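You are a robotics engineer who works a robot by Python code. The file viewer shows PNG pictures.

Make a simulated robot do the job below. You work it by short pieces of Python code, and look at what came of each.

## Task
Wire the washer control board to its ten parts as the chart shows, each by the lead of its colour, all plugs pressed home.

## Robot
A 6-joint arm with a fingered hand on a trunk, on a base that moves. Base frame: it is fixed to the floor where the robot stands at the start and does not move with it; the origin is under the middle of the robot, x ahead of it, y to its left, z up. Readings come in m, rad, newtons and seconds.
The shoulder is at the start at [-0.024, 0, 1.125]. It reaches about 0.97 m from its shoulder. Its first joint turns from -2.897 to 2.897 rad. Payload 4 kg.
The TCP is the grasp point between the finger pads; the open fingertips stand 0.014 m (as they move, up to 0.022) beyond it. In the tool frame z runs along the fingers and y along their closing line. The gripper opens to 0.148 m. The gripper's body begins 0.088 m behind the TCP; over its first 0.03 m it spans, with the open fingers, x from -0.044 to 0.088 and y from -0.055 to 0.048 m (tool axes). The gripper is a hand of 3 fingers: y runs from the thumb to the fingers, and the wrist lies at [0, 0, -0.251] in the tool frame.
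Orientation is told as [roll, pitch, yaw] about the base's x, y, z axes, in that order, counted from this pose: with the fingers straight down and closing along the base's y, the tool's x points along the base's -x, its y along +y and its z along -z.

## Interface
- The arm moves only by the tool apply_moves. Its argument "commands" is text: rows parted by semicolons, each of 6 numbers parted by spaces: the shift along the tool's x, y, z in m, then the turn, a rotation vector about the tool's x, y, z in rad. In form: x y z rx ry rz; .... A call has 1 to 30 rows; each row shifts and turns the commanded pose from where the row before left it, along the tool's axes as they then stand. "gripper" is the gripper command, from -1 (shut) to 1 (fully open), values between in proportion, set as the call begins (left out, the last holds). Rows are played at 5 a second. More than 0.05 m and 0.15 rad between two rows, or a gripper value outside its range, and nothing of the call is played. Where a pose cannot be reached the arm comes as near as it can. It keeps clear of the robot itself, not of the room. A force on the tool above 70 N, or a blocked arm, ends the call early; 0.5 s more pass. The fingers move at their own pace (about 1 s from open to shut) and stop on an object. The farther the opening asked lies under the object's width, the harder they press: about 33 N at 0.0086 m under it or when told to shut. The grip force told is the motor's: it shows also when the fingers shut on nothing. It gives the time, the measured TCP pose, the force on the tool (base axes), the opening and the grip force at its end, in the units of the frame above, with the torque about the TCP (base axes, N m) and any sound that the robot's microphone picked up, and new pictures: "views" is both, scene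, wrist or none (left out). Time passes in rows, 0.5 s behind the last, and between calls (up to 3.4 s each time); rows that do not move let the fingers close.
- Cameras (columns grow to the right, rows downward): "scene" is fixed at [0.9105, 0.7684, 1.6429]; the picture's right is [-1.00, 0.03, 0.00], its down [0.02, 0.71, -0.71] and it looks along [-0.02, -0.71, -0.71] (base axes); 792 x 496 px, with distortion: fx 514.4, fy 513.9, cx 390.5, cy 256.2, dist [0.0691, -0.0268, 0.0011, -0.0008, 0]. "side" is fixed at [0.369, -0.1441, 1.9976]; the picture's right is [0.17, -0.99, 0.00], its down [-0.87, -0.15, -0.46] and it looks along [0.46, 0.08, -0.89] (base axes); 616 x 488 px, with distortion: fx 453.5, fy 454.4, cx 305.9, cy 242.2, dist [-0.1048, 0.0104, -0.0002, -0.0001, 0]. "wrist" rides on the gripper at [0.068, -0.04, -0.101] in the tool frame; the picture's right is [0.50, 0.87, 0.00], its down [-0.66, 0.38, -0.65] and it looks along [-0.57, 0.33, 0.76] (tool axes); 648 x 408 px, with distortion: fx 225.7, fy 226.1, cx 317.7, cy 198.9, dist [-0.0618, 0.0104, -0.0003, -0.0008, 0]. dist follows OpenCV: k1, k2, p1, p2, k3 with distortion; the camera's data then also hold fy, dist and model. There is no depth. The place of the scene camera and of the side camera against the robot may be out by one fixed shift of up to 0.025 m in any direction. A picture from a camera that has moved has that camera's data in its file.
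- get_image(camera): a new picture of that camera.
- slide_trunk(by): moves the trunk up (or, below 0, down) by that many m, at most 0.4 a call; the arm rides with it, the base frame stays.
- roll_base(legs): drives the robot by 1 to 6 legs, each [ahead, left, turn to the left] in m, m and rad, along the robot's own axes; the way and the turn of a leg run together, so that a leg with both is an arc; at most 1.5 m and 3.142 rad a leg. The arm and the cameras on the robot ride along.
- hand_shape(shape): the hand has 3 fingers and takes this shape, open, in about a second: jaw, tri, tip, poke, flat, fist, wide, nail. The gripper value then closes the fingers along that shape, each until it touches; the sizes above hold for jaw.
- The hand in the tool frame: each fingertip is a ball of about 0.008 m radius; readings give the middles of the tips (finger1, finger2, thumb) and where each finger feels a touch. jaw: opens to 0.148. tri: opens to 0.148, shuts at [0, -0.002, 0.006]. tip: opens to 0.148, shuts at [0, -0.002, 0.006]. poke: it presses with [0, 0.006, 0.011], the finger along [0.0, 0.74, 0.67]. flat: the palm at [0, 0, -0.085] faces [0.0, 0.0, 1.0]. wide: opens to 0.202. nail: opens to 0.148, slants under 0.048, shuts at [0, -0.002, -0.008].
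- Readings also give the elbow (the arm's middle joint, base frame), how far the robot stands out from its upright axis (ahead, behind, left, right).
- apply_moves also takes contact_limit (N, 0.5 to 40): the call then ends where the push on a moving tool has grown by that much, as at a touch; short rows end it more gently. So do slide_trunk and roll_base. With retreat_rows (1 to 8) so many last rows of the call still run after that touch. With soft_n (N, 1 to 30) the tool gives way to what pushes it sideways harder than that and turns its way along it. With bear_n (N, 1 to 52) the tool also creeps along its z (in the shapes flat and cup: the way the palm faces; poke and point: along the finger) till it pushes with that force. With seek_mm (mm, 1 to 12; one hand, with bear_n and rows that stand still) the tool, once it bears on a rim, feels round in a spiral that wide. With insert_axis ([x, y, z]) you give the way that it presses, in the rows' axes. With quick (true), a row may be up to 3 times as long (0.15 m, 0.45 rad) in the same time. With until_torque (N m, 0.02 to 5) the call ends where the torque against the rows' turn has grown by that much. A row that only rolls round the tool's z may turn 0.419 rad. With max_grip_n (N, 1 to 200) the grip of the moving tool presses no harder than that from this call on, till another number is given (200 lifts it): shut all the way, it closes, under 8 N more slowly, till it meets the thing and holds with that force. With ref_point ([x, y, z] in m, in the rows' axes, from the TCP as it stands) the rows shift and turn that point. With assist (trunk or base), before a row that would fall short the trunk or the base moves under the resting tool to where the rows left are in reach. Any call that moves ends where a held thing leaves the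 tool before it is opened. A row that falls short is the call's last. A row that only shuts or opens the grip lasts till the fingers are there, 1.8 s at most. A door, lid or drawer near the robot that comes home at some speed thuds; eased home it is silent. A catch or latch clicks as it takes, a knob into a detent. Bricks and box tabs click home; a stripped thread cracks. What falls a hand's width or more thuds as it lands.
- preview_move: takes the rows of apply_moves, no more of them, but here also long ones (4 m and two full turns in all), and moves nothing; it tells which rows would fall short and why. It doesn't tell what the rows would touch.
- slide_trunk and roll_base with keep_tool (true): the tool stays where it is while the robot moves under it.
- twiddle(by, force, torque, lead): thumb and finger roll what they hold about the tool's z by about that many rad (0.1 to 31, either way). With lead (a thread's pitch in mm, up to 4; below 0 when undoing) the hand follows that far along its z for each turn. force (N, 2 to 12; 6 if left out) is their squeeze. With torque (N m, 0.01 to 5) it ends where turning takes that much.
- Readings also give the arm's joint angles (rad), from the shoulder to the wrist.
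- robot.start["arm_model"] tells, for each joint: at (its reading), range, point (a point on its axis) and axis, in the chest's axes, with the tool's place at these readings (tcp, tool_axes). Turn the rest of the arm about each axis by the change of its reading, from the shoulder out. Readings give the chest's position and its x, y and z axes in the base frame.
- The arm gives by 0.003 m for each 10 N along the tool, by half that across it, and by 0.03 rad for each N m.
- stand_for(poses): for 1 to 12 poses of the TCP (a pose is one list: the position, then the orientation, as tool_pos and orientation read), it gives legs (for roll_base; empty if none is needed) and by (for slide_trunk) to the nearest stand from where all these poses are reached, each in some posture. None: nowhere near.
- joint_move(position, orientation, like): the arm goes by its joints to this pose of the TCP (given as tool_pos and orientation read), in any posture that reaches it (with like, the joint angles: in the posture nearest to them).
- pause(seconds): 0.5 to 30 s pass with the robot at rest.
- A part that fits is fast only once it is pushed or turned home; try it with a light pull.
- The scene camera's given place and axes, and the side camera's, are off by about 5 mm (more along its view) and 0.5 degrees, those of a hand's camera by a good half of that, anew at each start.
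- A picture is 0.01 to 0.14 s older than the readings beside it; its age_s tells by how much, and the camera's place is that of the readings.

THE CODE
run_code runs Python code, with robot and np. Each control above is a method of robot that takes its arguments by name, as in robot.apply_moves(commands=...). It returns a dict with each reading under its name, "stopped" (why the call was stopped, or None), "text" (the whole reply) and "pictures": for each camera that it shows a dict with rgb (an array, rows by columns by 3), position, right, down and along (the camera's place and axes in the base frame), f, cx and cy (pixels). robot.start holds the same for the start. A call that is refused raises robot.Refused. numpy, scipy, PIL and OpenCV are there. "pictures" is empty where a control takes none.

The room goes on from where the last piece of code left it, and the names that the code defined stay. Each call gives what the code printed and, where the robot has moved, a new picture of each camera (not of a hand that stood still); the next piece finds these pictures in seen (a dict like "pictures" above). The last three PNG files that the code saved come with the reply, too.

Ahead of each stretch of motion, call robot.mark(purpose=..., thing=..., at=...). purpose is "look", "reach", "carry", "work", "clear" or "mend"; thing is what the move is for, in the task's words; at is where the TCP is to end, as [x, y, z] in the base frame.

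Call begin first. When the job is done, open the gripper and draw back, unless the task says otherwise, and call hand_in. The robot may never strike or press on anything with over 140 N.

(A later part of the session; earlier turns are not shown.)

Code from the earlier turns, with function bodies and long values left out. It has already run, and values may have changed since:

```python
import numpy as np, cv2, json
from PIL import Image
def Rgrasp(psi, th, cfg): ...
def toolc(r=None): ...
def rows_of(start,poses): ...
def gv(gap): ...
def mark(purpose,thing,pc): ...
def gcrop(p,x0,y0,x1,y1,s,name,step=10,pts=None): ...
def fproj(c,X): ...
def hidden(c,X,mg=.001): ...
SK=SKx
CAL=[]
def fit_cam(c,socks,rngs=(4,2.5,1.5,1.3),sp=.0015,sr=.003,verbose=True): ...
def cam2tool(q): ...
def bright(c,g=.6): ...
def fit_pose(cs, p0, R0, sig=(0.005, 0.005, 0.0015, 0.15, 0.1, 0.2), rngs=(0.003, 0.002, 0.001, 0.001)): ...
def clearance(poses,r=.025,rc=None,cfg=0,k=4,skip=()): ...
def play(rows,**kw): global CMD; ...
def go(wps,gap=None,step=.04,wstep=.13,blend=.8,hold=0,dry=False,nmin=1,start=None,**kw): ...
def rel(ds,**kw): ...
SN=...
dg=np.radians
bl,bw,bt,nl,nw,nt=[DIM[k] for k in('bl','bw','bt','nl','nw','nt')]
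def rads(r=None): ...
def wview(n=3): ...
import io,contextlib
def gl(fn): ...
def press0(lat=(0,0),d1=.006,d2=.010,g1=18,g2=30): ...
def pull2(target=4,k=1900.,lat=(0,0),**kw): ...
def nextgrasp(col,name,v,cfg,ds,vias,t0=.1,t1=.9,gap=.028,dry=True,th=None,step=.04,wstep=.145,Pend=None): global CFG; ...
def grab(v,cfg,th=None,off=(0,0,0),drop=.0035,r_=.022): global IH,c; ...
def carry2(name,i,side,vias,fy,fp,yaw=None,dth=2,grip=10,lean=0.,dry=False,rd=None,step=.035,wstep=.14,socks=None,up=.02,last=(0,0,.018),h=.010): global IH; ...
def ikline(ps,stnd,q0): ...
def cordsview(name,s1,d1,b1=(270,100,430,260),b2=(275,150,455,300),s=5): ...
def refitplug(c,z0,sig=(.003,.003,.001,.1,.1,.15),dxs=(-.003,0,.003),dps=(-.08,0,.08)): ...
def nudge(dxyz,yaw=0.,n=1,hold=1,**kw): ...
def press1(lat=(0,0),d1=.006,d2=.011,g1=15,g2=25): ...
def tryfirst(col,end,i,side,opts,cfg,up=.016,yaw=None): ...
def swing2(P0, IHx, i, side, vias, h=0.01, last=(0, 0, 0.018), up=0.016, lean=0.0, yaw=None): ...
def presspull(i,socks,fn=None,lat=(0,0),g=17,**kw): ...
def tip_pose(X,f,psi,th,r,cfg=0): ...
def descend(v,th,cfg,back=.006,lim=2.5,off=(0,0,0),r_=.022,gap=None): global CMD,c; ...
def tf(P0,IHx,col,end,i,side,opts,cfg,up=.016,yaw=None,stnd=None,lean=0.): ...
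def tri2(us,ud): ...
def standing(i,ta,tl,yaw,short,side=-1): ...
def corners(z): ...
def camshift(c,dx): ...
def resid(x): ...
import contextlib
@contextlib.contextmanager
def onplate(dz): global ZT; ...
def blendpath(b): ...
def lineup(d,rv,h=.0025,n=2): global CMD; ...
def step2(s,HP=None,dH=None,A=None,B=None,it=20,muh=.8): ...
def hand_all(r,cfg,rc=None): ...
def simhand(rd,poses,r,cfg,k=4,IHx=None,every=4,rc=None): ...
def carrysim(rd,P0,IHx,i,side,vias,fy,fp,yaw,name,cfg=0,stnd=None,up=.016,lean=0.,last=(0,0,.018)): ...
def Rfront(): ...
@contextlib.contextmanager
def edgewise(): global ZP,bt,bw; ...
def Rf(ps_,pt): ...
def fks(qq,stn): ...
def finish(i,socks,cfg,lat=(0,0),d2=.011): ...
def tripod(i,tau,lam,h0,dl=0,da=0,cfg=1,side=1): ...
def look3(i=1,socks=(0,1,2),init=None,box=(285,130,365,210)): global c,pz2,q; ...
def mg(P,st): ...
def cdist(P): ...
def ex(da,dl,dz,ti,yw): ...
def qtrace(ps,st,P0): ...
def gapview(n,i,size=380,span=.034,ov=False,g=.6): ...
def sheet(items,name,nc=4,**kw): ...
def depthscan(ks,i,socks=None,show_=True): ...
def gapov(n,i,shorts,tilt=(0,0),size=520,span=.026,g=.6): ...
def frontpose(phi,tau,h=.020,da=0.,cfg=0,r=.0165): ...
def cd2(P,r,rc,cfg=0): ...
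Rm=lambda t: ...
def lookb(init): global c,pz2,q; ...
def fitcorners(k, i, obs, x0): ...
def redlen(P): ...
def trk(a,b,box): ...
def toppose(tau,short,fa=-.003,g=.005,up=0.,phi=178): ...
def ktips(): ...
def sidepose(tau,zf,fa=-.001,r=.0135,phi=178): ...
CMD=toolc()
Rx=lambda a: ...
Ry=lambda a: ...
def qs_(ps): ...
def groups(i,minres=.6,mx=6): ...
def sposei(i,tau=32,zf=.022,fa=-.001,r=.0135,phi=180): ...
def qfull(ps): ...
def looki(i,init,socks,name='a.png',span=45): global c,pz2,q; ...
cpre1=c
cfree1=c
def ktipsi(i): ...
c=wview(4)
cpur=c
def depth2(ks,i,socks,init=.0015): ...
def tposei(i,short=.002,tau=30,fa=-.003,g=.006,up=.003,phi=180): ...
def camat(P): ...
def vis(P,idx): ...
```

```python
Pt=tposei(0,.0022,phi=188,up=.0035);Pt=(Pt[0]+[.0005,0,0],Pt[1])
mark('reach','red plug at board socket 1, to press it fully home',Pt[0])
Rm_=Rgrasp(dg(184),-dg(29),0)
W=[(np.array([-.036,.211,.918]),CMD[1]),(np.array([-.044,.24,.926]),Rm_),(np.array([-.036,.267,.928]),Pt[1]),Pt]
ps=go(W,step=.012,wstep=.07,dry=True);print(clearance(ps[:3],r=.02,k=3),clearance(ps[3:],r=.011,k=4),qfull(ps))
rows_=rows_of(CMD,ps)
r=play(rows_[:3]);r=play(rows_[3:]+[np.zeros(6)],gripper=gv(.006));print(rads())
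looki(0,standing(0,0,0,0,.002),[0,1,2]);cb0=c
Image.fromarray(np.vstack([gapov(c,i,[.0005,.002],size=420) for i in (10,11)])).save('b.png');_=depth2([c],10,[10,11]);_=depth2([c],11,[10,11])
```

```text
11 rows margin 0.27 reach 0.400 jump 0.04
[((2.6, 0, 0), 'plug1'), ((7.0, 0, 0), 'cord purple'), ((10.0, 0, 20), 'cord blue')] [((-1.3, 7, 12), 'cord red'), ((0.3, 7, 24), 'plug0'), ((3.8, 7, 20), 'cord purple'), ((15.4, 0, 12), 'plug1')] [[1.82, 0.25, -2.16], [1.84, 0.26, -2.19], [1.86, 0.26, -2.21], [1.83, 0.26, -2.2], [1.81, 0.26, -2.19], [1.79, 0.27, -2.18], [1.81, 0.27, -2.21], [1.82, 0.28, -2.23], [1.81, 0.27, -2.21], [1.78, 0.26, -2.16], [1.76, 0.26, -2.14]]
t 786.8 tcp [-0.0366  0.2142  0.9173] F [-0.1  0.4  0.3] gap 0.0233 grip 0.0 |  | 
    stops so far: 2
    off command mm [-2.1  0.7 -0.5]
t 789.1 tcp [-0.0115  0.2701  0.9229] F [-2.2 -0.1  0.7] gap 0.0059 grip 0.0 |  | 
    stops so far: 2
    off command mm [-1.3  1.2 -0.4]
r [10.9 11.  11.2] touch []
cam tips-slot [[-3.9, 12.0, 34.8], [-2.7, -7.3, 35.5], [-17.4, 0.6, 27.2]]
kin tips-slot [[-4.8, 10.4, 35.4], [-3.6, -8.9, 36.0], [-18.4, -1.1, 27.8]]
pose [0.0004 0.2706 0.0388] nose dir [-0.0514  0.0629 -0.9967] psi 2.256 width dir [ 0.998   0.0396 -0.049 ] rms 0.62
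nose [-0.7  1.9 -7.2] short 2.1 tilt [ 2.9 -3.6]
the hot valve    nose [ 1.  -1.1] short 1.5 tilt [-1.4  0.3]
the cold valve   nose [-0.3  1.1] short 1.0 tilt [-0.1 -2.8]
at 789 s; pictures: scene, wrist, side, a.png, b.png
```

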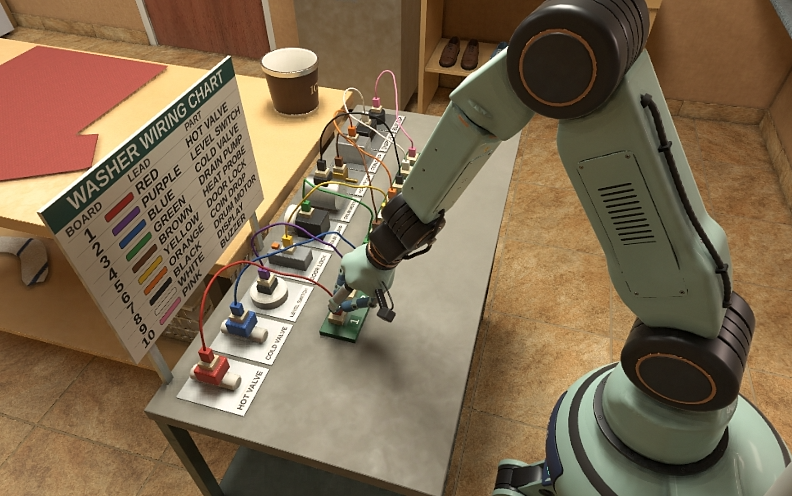

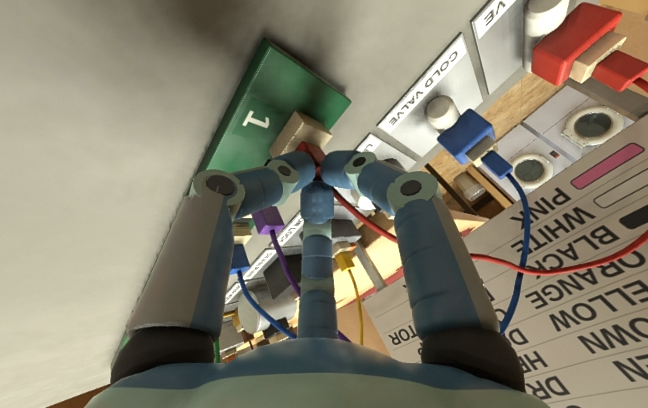

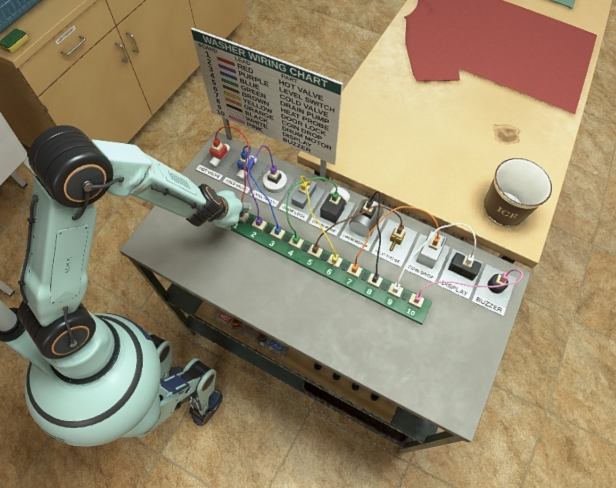

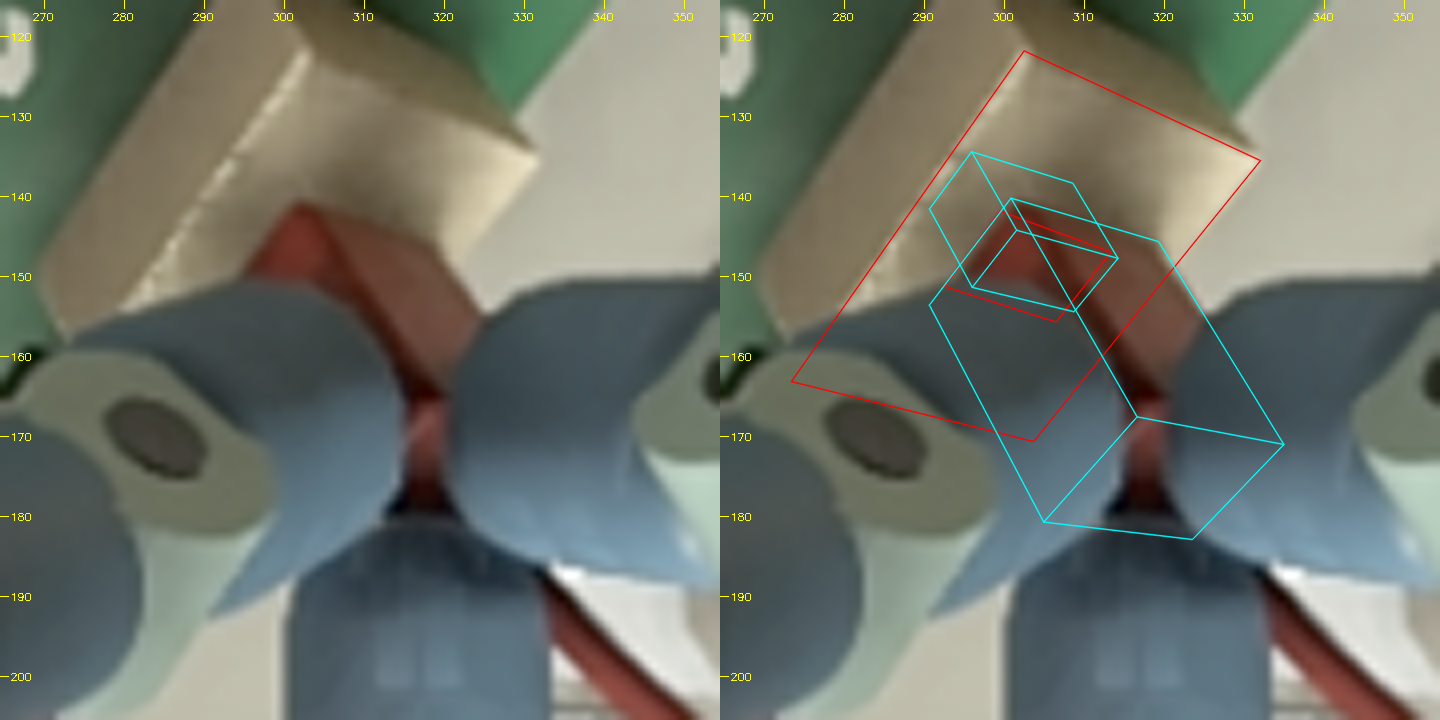

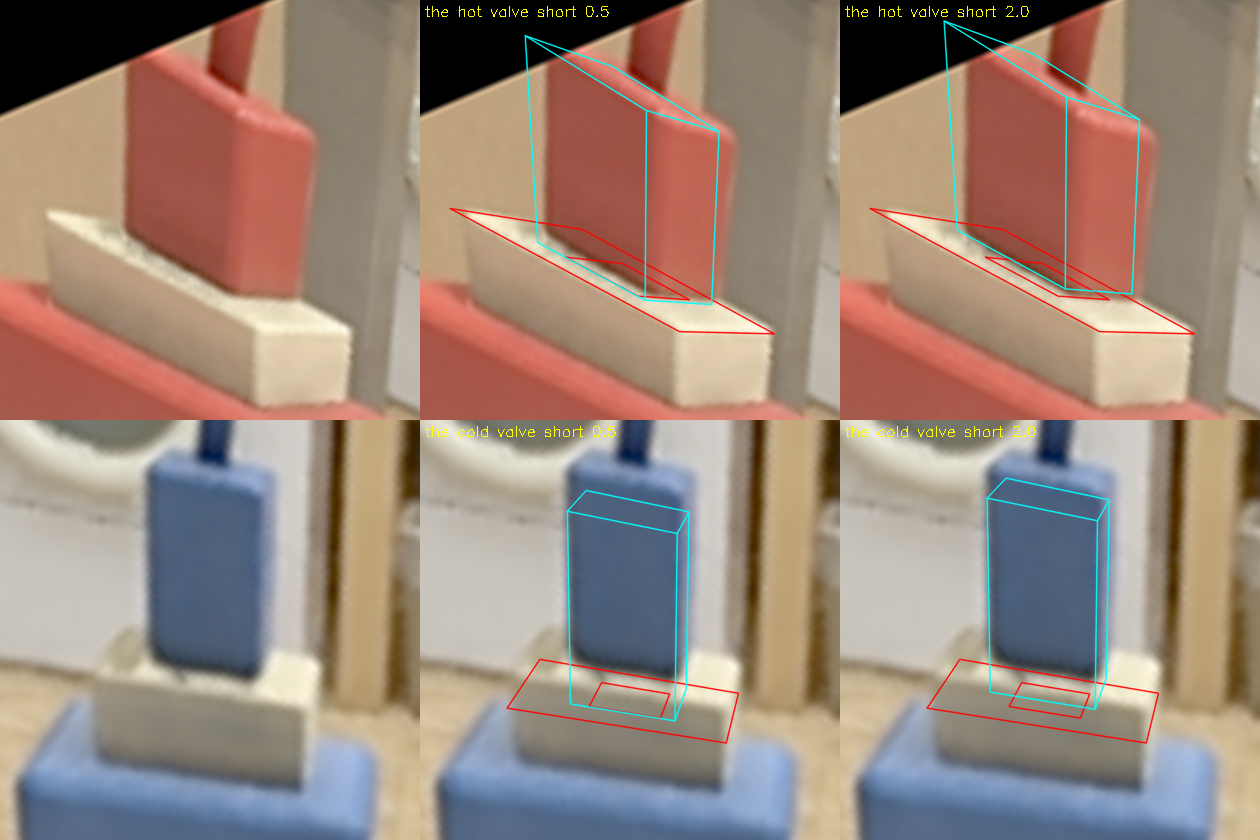

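```python
def toppress(i,col,lat=(0,0),dz=.0115):
    global c
    cb=c;mark('work','%s plug: press it fully home in %s'%(col,SN[i]),toolc()[0]-[0,0,.005])
    r=rel([[lat[0],lat[1],-.0035],[0,0,-(dz-.0035)/2],[0,0,-(dz-.0035)/2],[0,0,0],[0,0,0]],contact_limit=24);print(rads());ktipsi(i)
    c=wview(4);u=fproj(cb,SK[i][None])[0].round().astype(int);bx=(u[0]-38,u[1]-32,u[0]+42,u[1]+48)
    Image.fromarray(np.hstack([gcrop(dict(x,rgb=bright(x,.7)),*bx,9,None,10) for x in(cb,c)])).save('a.png');return r
r=toppress(0,'red',lat=(.0005,-.0012))
```

```text
t 790.7 tcp [-0.0114  0.2678  0.9164] F [-2.8  2.9 13. ] gap 0.0066 grip 0.1 |  | 
    tips [[0.0108, 0.0055, 0.0063], [-0.0116, 0.0066, 0.0072], [-0.0002, -0.0112, 0.0054]] touch [[0.0069, 0.004, 0.0087], [-0.0067, 0.0068, 0.0099], None]
    stops so far: 2
    off command mm [-1.7  0.1  4.6]
r [12.1 13.3 11.2] touch [1, 1, 0]
kin tips-slot [[-5.0, 9.6, 28.9], [-0.5, -12.4, 28.7], [-18.2, -3.4, 21.2]]
    touch-slot [[-4.5, 5.7, 26.1], [0.3, -7.4, 26.5], None]
at 791 s; pictures: scene, wrist, side, a.png
```

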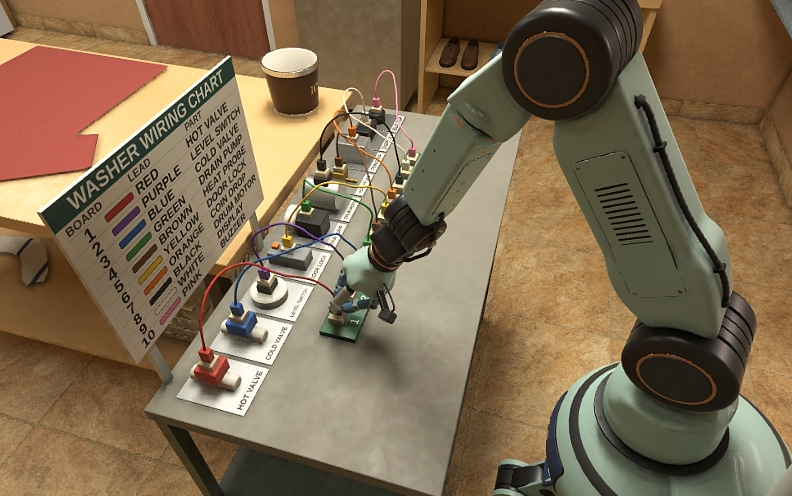

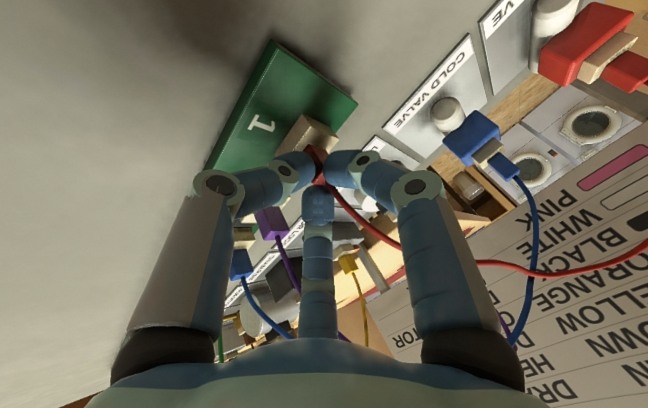

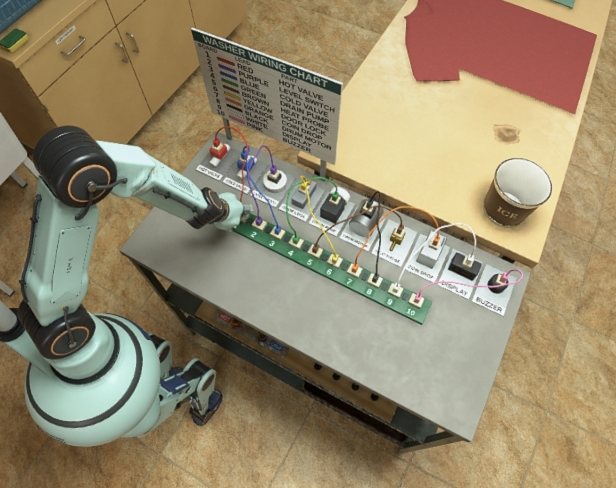

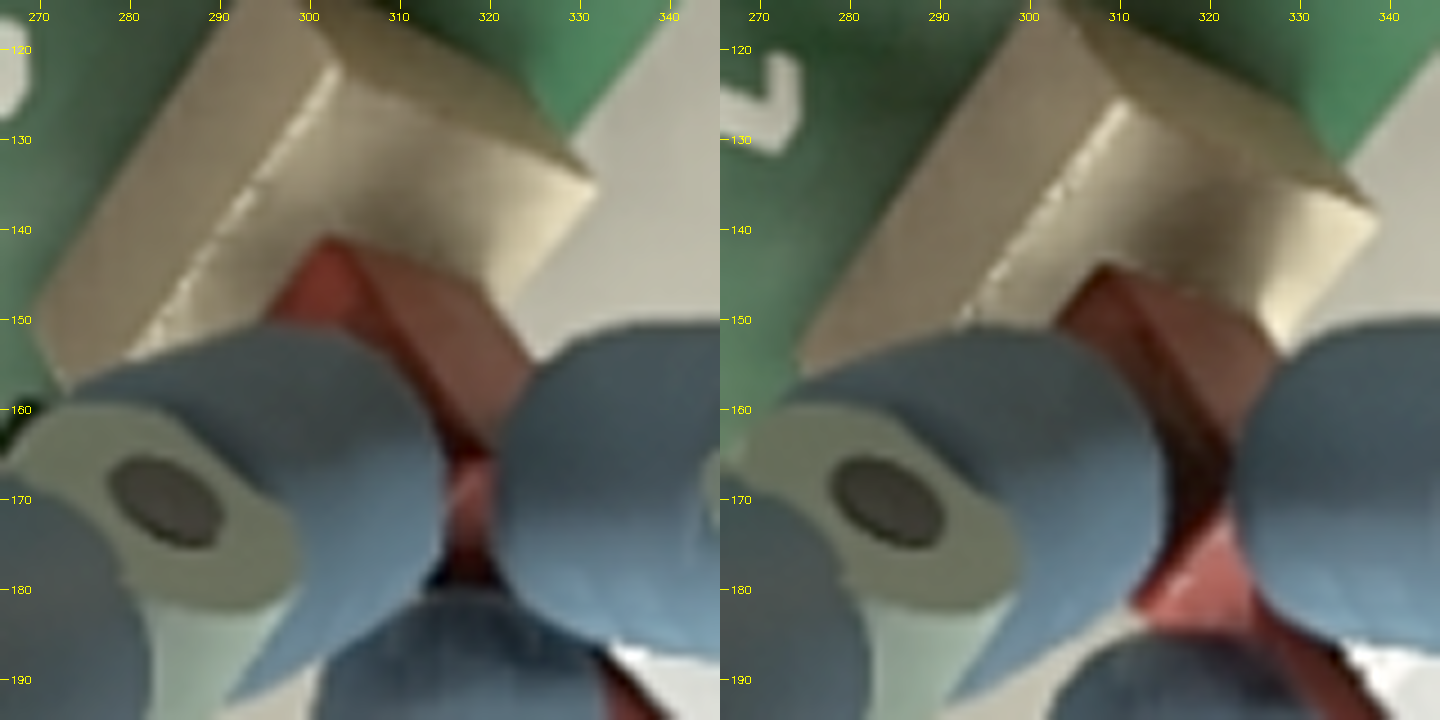

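```python
looki(0,standing(0,0,0,0,.0008),[0,1,2])
```

```text
cam tips-slot [[-4.8, 11.3, 28.4], [-0.4, -10.7, 28.2], [-18.0, -1.6, 20.8]]
kin tips-slot [[-5.0, 9.6, 28.9], [-0.5, -12.4, 28.7], [-18.2, -3.4, 21.2]]
pose [-0.      0.27    0.0379] nose dir [-0.048  -0.0266 -0.9985] psi -2.635 width dir [ 0.9856 -0.1633 -0.043 ] rms 0.68
nose [-1.  -0.6 -8.2] short 1.2 tilt [2.7 1.5]
at 791 s; pictures: a.png
```

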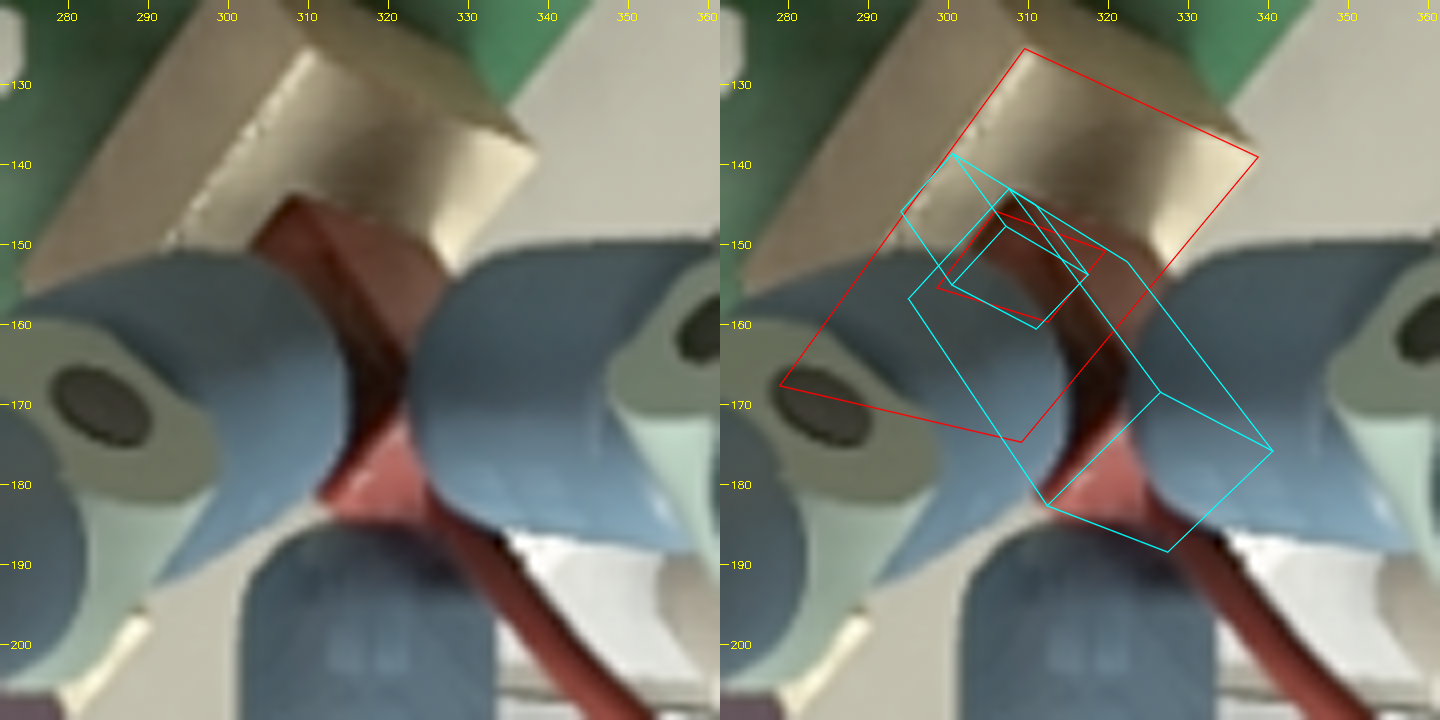

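```python
def totop(i,col,sh,off=(0,0,0),tau=30,step=.016):
    global Pt
    Pt=tposei(i,sh,tau=tau,up=.003,fa=-.0025);Pt=(Pt[0]+off,Pt[1]);p0,R0=CMD;z=max(Pt[0][2]+.003,toolc()[0][2]+.008);sg=np.sign(Pt[0][1]-p0[1])
    mark('reach','%s plug at %s, to press it fully home'%(col,SN[i]),Pt[0])
    W=[(np.array([p0[0]-.002,p0[1],z-.003]),R0),(np.array([-.042,p0[1]+sg*.004,z+.003]),R0),(np.array([-.05,(p0[1]+Pt[0][1])/2,z+.005]),Pt[1]),(np.array([-.04,Pt[0][1]-sg*.002,z+.002]),Pt[1]),Pt]
    ps=go(W,step=step,wstep=.07,blend=.6,dry=True);print(clearance(ps[2:-2],r=.011,k=3))
    r=play(rows_of(CMD,ps)+[np.zeros(6)]*2);print(rads())
totop(2,'blue',.0017,off=(.0005,-.0007,0))
looki(2,standing(2,0,0,0,.0017),[1,2,3,4]);cb2=c
for i,so_ in ((0,[0,1]),(1,[1,2]),(3,[2,3,4]),(12,[12,13]),(14,[12,13,14])):
    try: _=depth2([c],i,so_)
    except Exception as e: print(i,'-',str(e)[:40])
```

```text
13 rows margin 0.26 reach 0.431 jump 0.09
[((13.3, 8, 12), 'plug2'), ((13.9, 8, 20), 'cord green'), ((17.0, 8, 12), 'cord blue')]
t 794.0 tcp [-0.0118  0.1483  0.921 ] F [ 0.  -0.2  0.4] gap 0.006 grip 0.0 |  | 
    stops so far: 2
    off command mm [-2.1 -1.  -1.3]
r [12.1 11.1 11.2] touch []
cam tips-slot [[-3.6, 10.9, 33.5], [-4.5, -9.8, 34.1], [-18.5, -0.1, 25.9]]
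kin tips-slot [[-3.9, 9.1, 33.5], [-4.9, -11.6, 34.1], [-18.8, -1.9, 25.9]]
pose [0.0003 0.1504 0.0388] nose dir [-0.0445  0.0361 -0.9984] psi 2.460 width dir [ 0.998  -0.0442 -0.0461] rms 0.68
nose [-0.6  1.1 -7.2] short 2.2 tilt [ 2.6 -2.1]
board socket 1   nose [0. 0.] short 1.5 tilt [-0. -0.]
board socket 2   nose [-0.  -0.6] short 2.9 tilt [-2.6  1.7]
board socket 4   nose [ 0.1 -0.6] short 1.7 tilt [-0.8  0.9]
the level switch nose [0.7 0.1] short 1.7 tilt [-2.6  0.2]
the drain pump   nose [-0.6  2. ] short 0.8 tilt [ 3.7 -2.8]
at 794 s; pictures: scene, wrist, side, a.png
```

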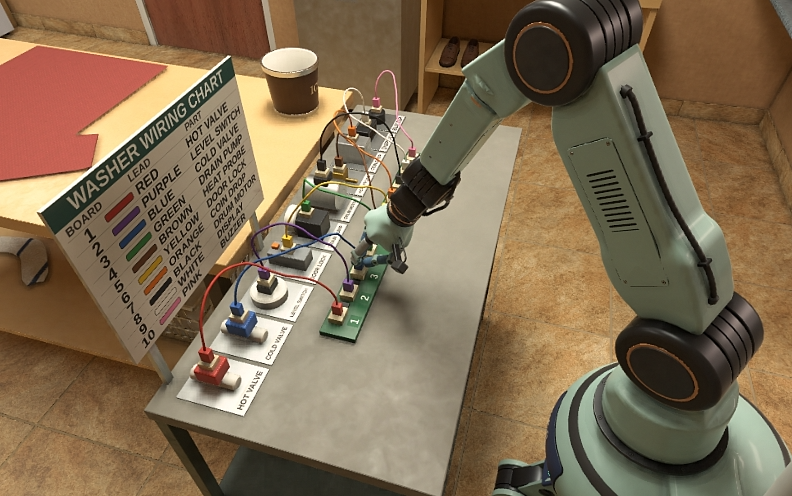

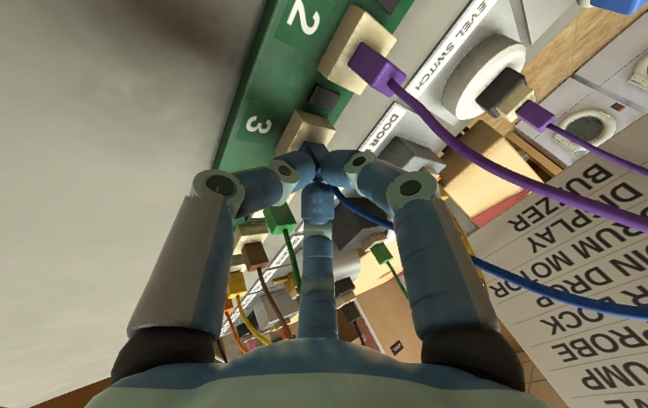

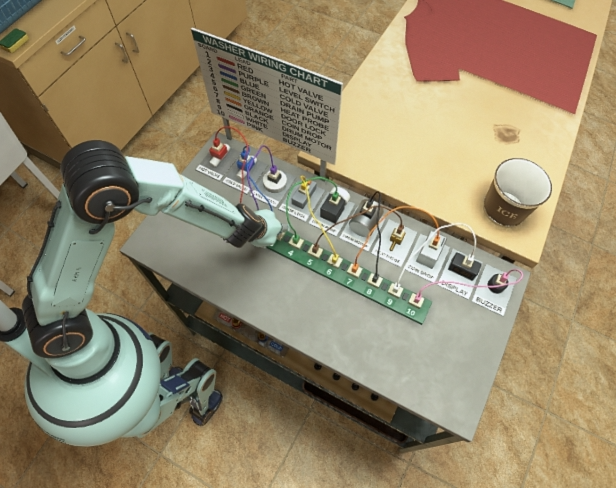

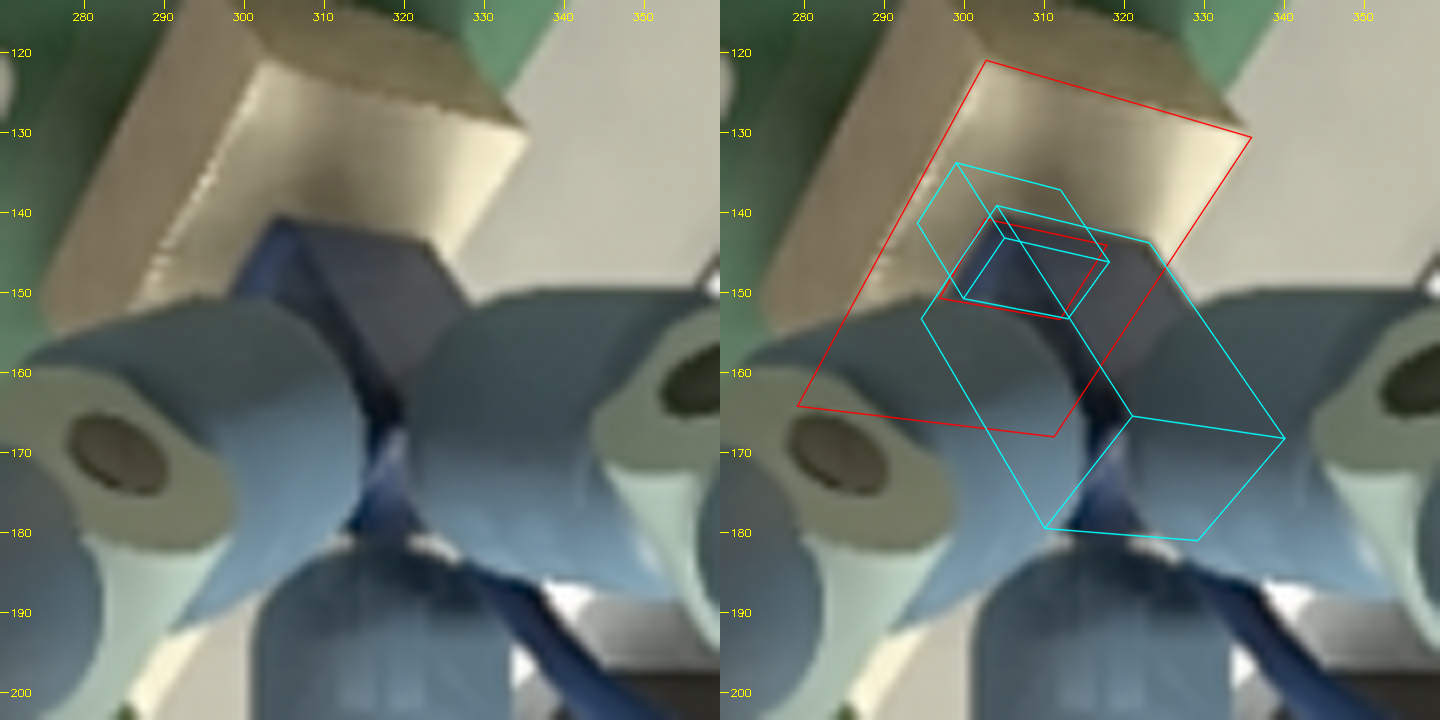

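```python
r=toppress(2,'blue',lat=(.001,0),dz=.0115)
cpr=c
looki(2,standing(2,0,0,0,.001),[1,2,3,4],name='b.png')
Image.fromarray(np.vstack([gapov(k,i,[.0005,.002],size=420) for k,i in ((cb2,1),(cb2,12))])).save('c.png')
```

```text
t 795.3 tcp [-0.0098  0.1482  0.9149] F [-2.8  0.5 14.3] gap 0.0069 grip 0.0 |  | 
    tips [[0.011, 0.0074, 0.0059], [-0.0115, 0.007, 0.0062], [-0.0002, -0.0112, 0.0054]] touch [[0.0069, 0.0052, 0.0084], [-0.0057, 0.0056, 0.0088], None]
    stops so far: 2
    off command mm [-1.  -1.1  4.1]
r [13.3 13.5 11.2] touch [1, 1, 0]
kin tips-slot [[-0.4, 9.1, 28.7], [-0.6, -13.4, 28.3], [-16.7, -2.0, 19.7]]
    touch-slot [[-1.0, 5.0, 25.4], [-0.5, -7.6, 25.3], None]
cam tips-slot [[-0.7, 11.7, 29.7], [-0.8, -10.8, 29.1], [-17.0, 0.5, 20.6]]
kin tips-slot [[-0.4, 9.1, 28.7], [-0.6, -13.4, 28.3], [-16.7, -2.0, 19.7]]
pose [0.0006 0.1509 0.0369] nose dir [-0.0841 -0.0709 -0.9939] psi -2.441 width dir [ 0.9917  0.0914 -0.0904] rms 0.76
nose [-1.1 -0.6 -9. ] short 0.4 tilt [4.8 4.1]
at 795 s; pictures: scene, wrist, side, a.png, b.png, c.png
```

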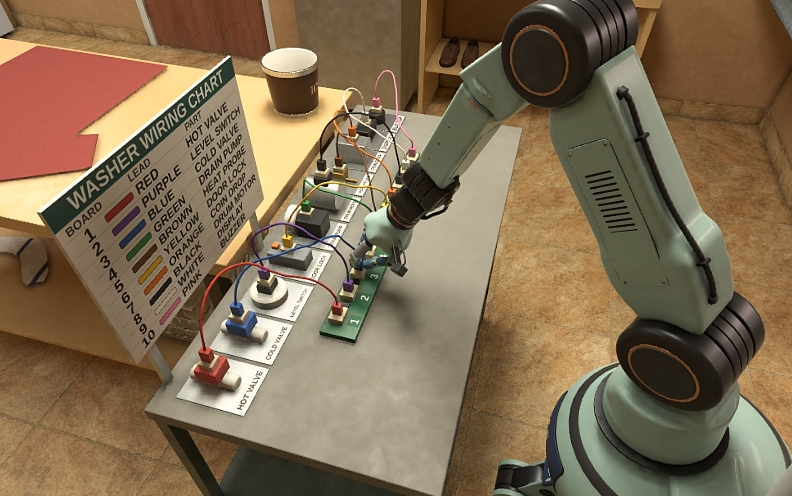

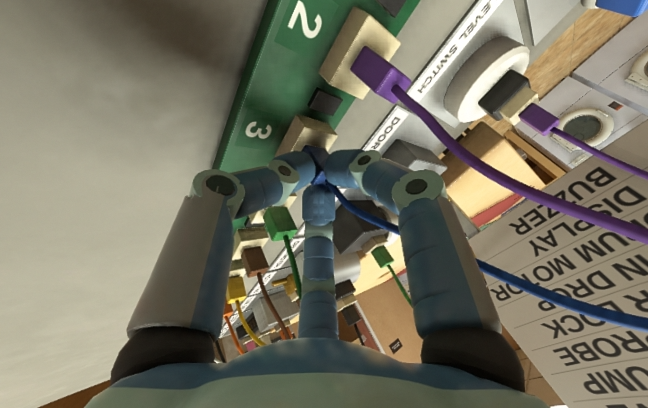

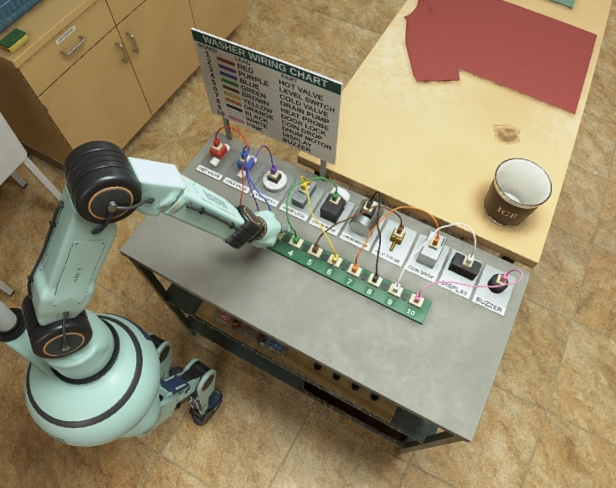

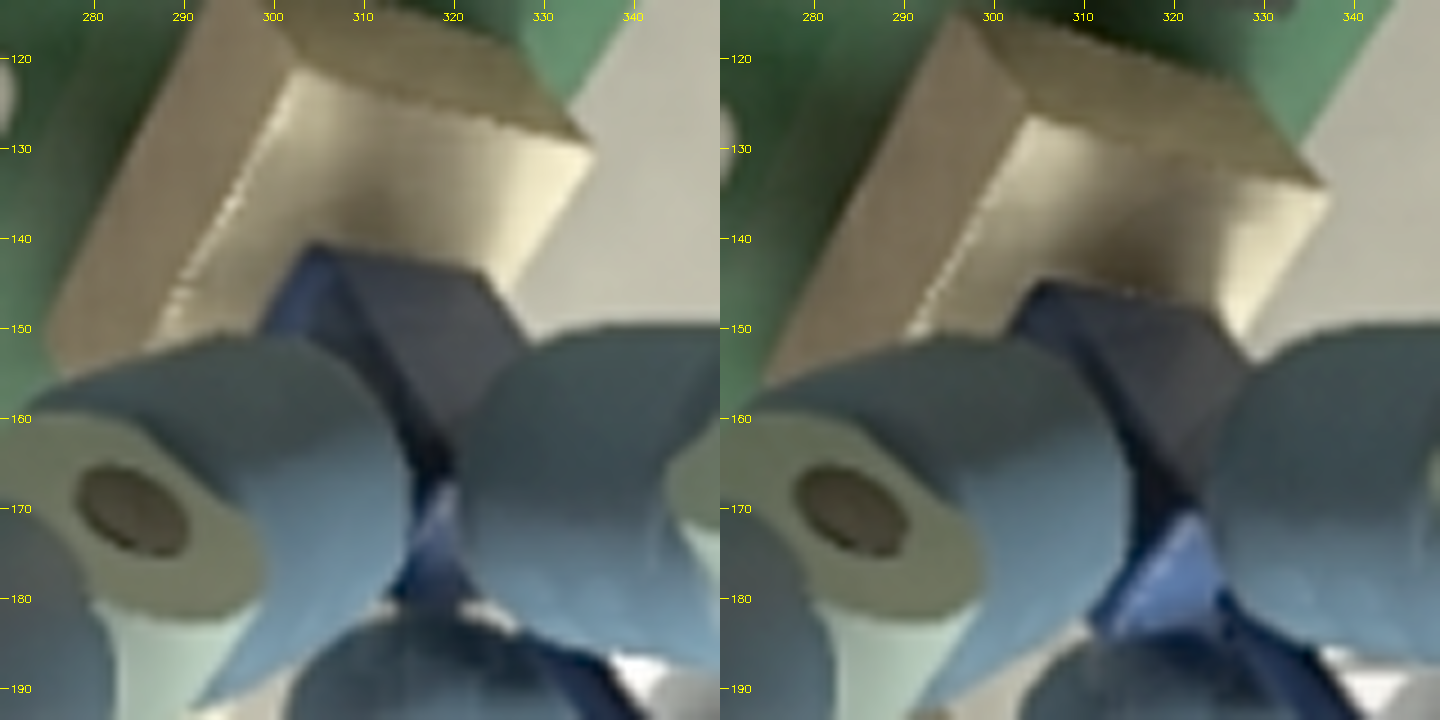

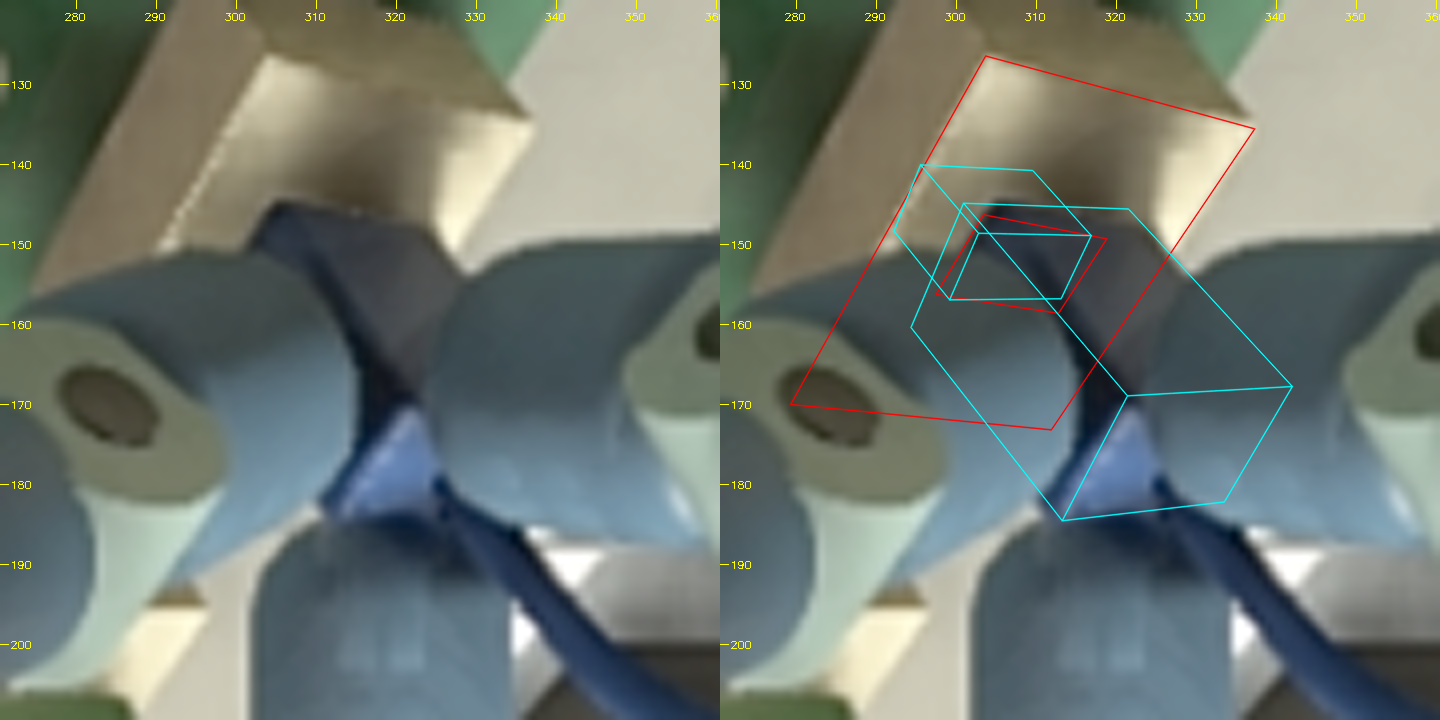

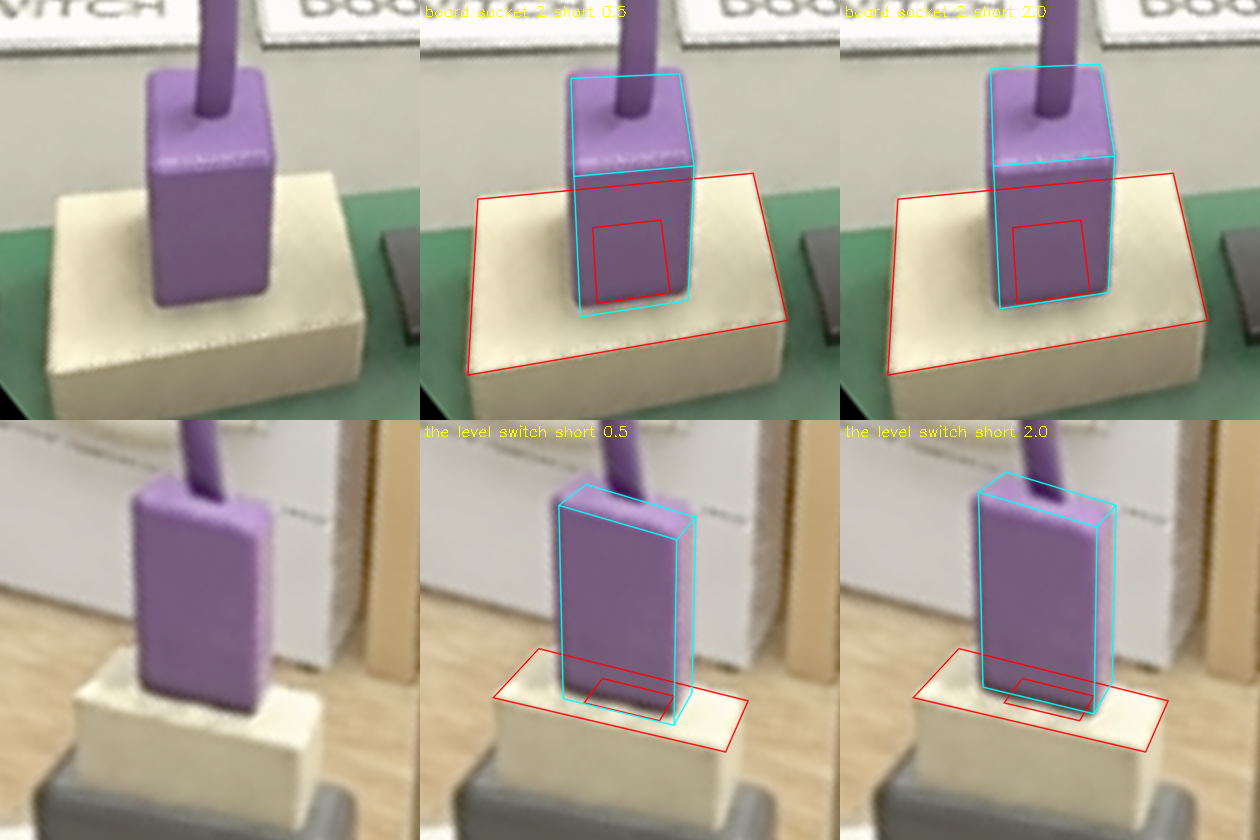

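```python
totop(4,'brown',.002,off=(.002,-.0005,0))
looki(4,standing(4,0,0,0,.002),[3,4,5,6]);cb4=c
for i,so_ in ((5,[4,5,6]),(6,[5,6,7]),(7,[6,7,8]),(13,[13,14]),(18,[16,17,18])):
    try: _=depth2([c],i,so_)
    except Exception as e: print(i,'-',str(e)[:40])
```

```text
13 rows margin 0.42 reach 0.504 jump 0.08
[((12.9, 8, 12), 'plug4'), ((14.1, 0, 20), 'cord green'), ((15.7, 8, 12), 'cord brown')]
t 798.6 tcp [-0.0093  0.0298  0.921 ] F [-0.2 -0.1 -0.2] gap 0.0061 grip 0.1 |  | 
    stops so far: 2
    off command mm [-1.   0.3 -1.6]
r [11.8 10.6 11.2] touch []
cam tips-slot [[-1.8, 11.3, 34.3], [-1.9, -8.4, 35.0], [-16.4, 0.5, 26.9]]
kin tips-slot [[-1.7, 10.4, 33.4], [-1.8, -9.3, 34.0], [-16.2, -0.4, 25.9]]
pose [0.0003 0.0306 0.0393] nose dir [-0.1111 -0.0235 -0.9935] psi -2.934 width dir [ 0.9906  0.0778 -0.1126] rms 0.71
nose [-2.   0.1 -6.6] short 2.8 tilt [6.4 1.3]
board socket 6   nose [ 0.9 -1.7] short 3.1 tilt [-5.9  2. ]
board socket 7   nose [ 0.4 -1. ] short 0.8 tilt [0.2 3.1]
board socket 8   nose [-0.3 -1.6] short 1.0 tilt [0.3 4.2]
the door lock    nose [1.  0.2] short 1.8 tilt [-3.1 -3.7]
the display      nose [-0.   1.1] short 0.9 tilt [ 1.3 -2.2]
at 799 s; pictures: scene, wrist, side, a.png
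```

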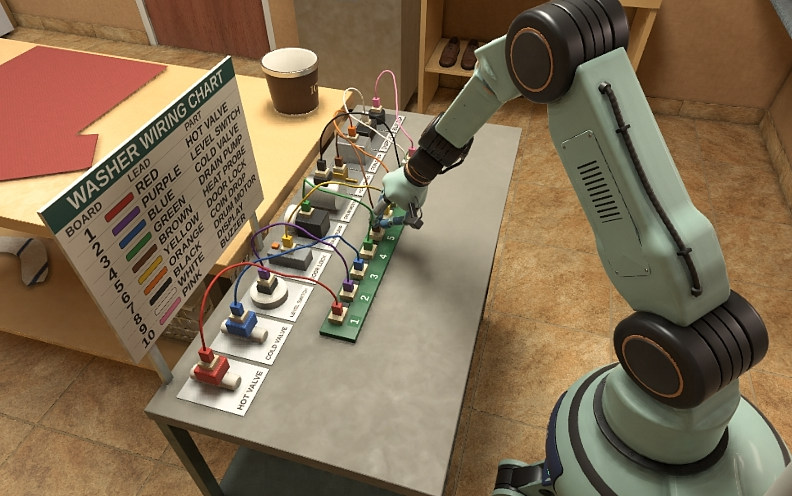

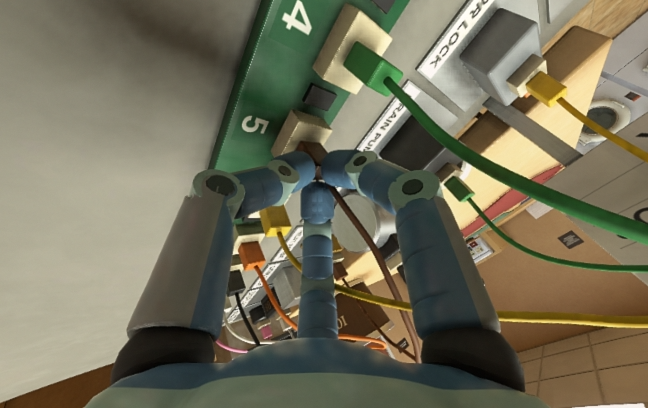

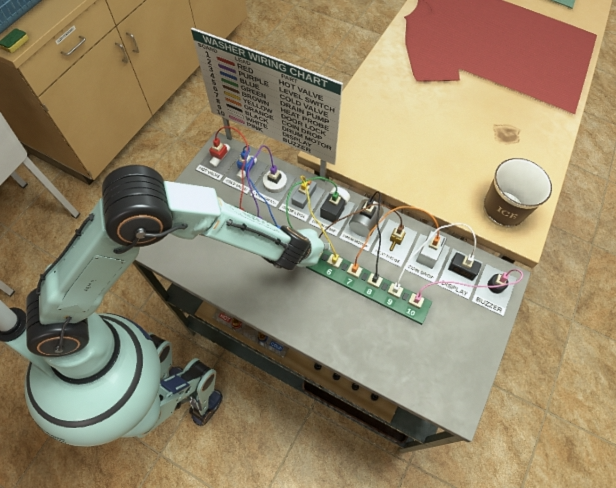

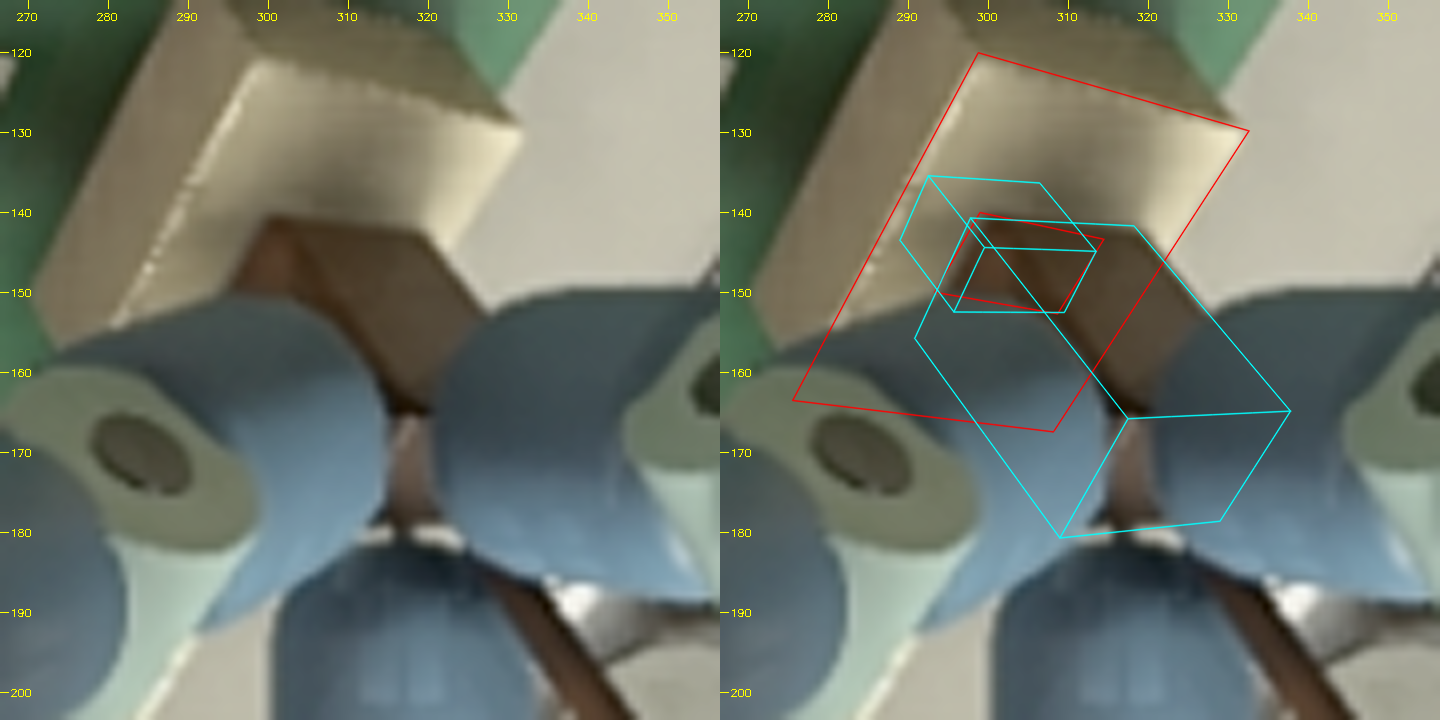

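```python
r=toppress(4,'brown',lat=(0,-.0003),dz=.012)
cpr=c
looki(4,standing(4,0,0,0,.001),[3,4,5,6],name='b.png')
Image.fromarray(np.vstack([gapov(k,i,[.0005,.002],size=420) for k,i in ((cb4,3),(cb4,13),(cb4,5))])).save('c.png')
```

```text
t 800.2 tcp [-0.0089  0.0302  0.9086] F [-0.6  0.   5. ] gap 0.0054 grip 0.1 |  | 
    tips [[0.0124, 0.005, 0.0071], [-0.0132, 0.0063, 0.0069], [-0.0002, -0.0112, 0.0054]] touch [[0.0058, 0.0055, 0.0073], [-0.007, 0.0048, 0.007], [0.0001, -0.0054, 0.0103]]
    stops so far: 2
    off command mm [-0.6  1.  -2. ]
r [13.4 14.6 11.2] touch [1, 1, 1]
kin tips-slot [[-1.0, 12.6, 20.1], [0.0, -13.0, 20.9], [-15.8, -0.0, 13.5]]
    touch-slot [[-0.4, 6.0, 20.2], [-1.2, -6.8, 20.1], [-8.4, 0.3, 12.1]]
cam tips-slot [[-1.5, 13.3, 21.7], [-0.4, -12.3, 22.4], [-16.4, 0.7, 15.1]]
kin tips-slot [[-1.0, 12.6, 20.1], [0.0, -13.0, 20.9], [-15.8, -0.0, 13.5]]
pose [-0.0004  0.0297  0.0378] nose dir [-0.09   -0.012  -0.9959] psi -3.009 width dir [ 0.9955  0.0301 -0.0903] rms 0.68
nose [-2.2 -0.5 -8.1] short 1.2 tilt [5.2 0.7]
at 800 s; pictures: scene, wrist, side, a.png, b.png, c.png
```

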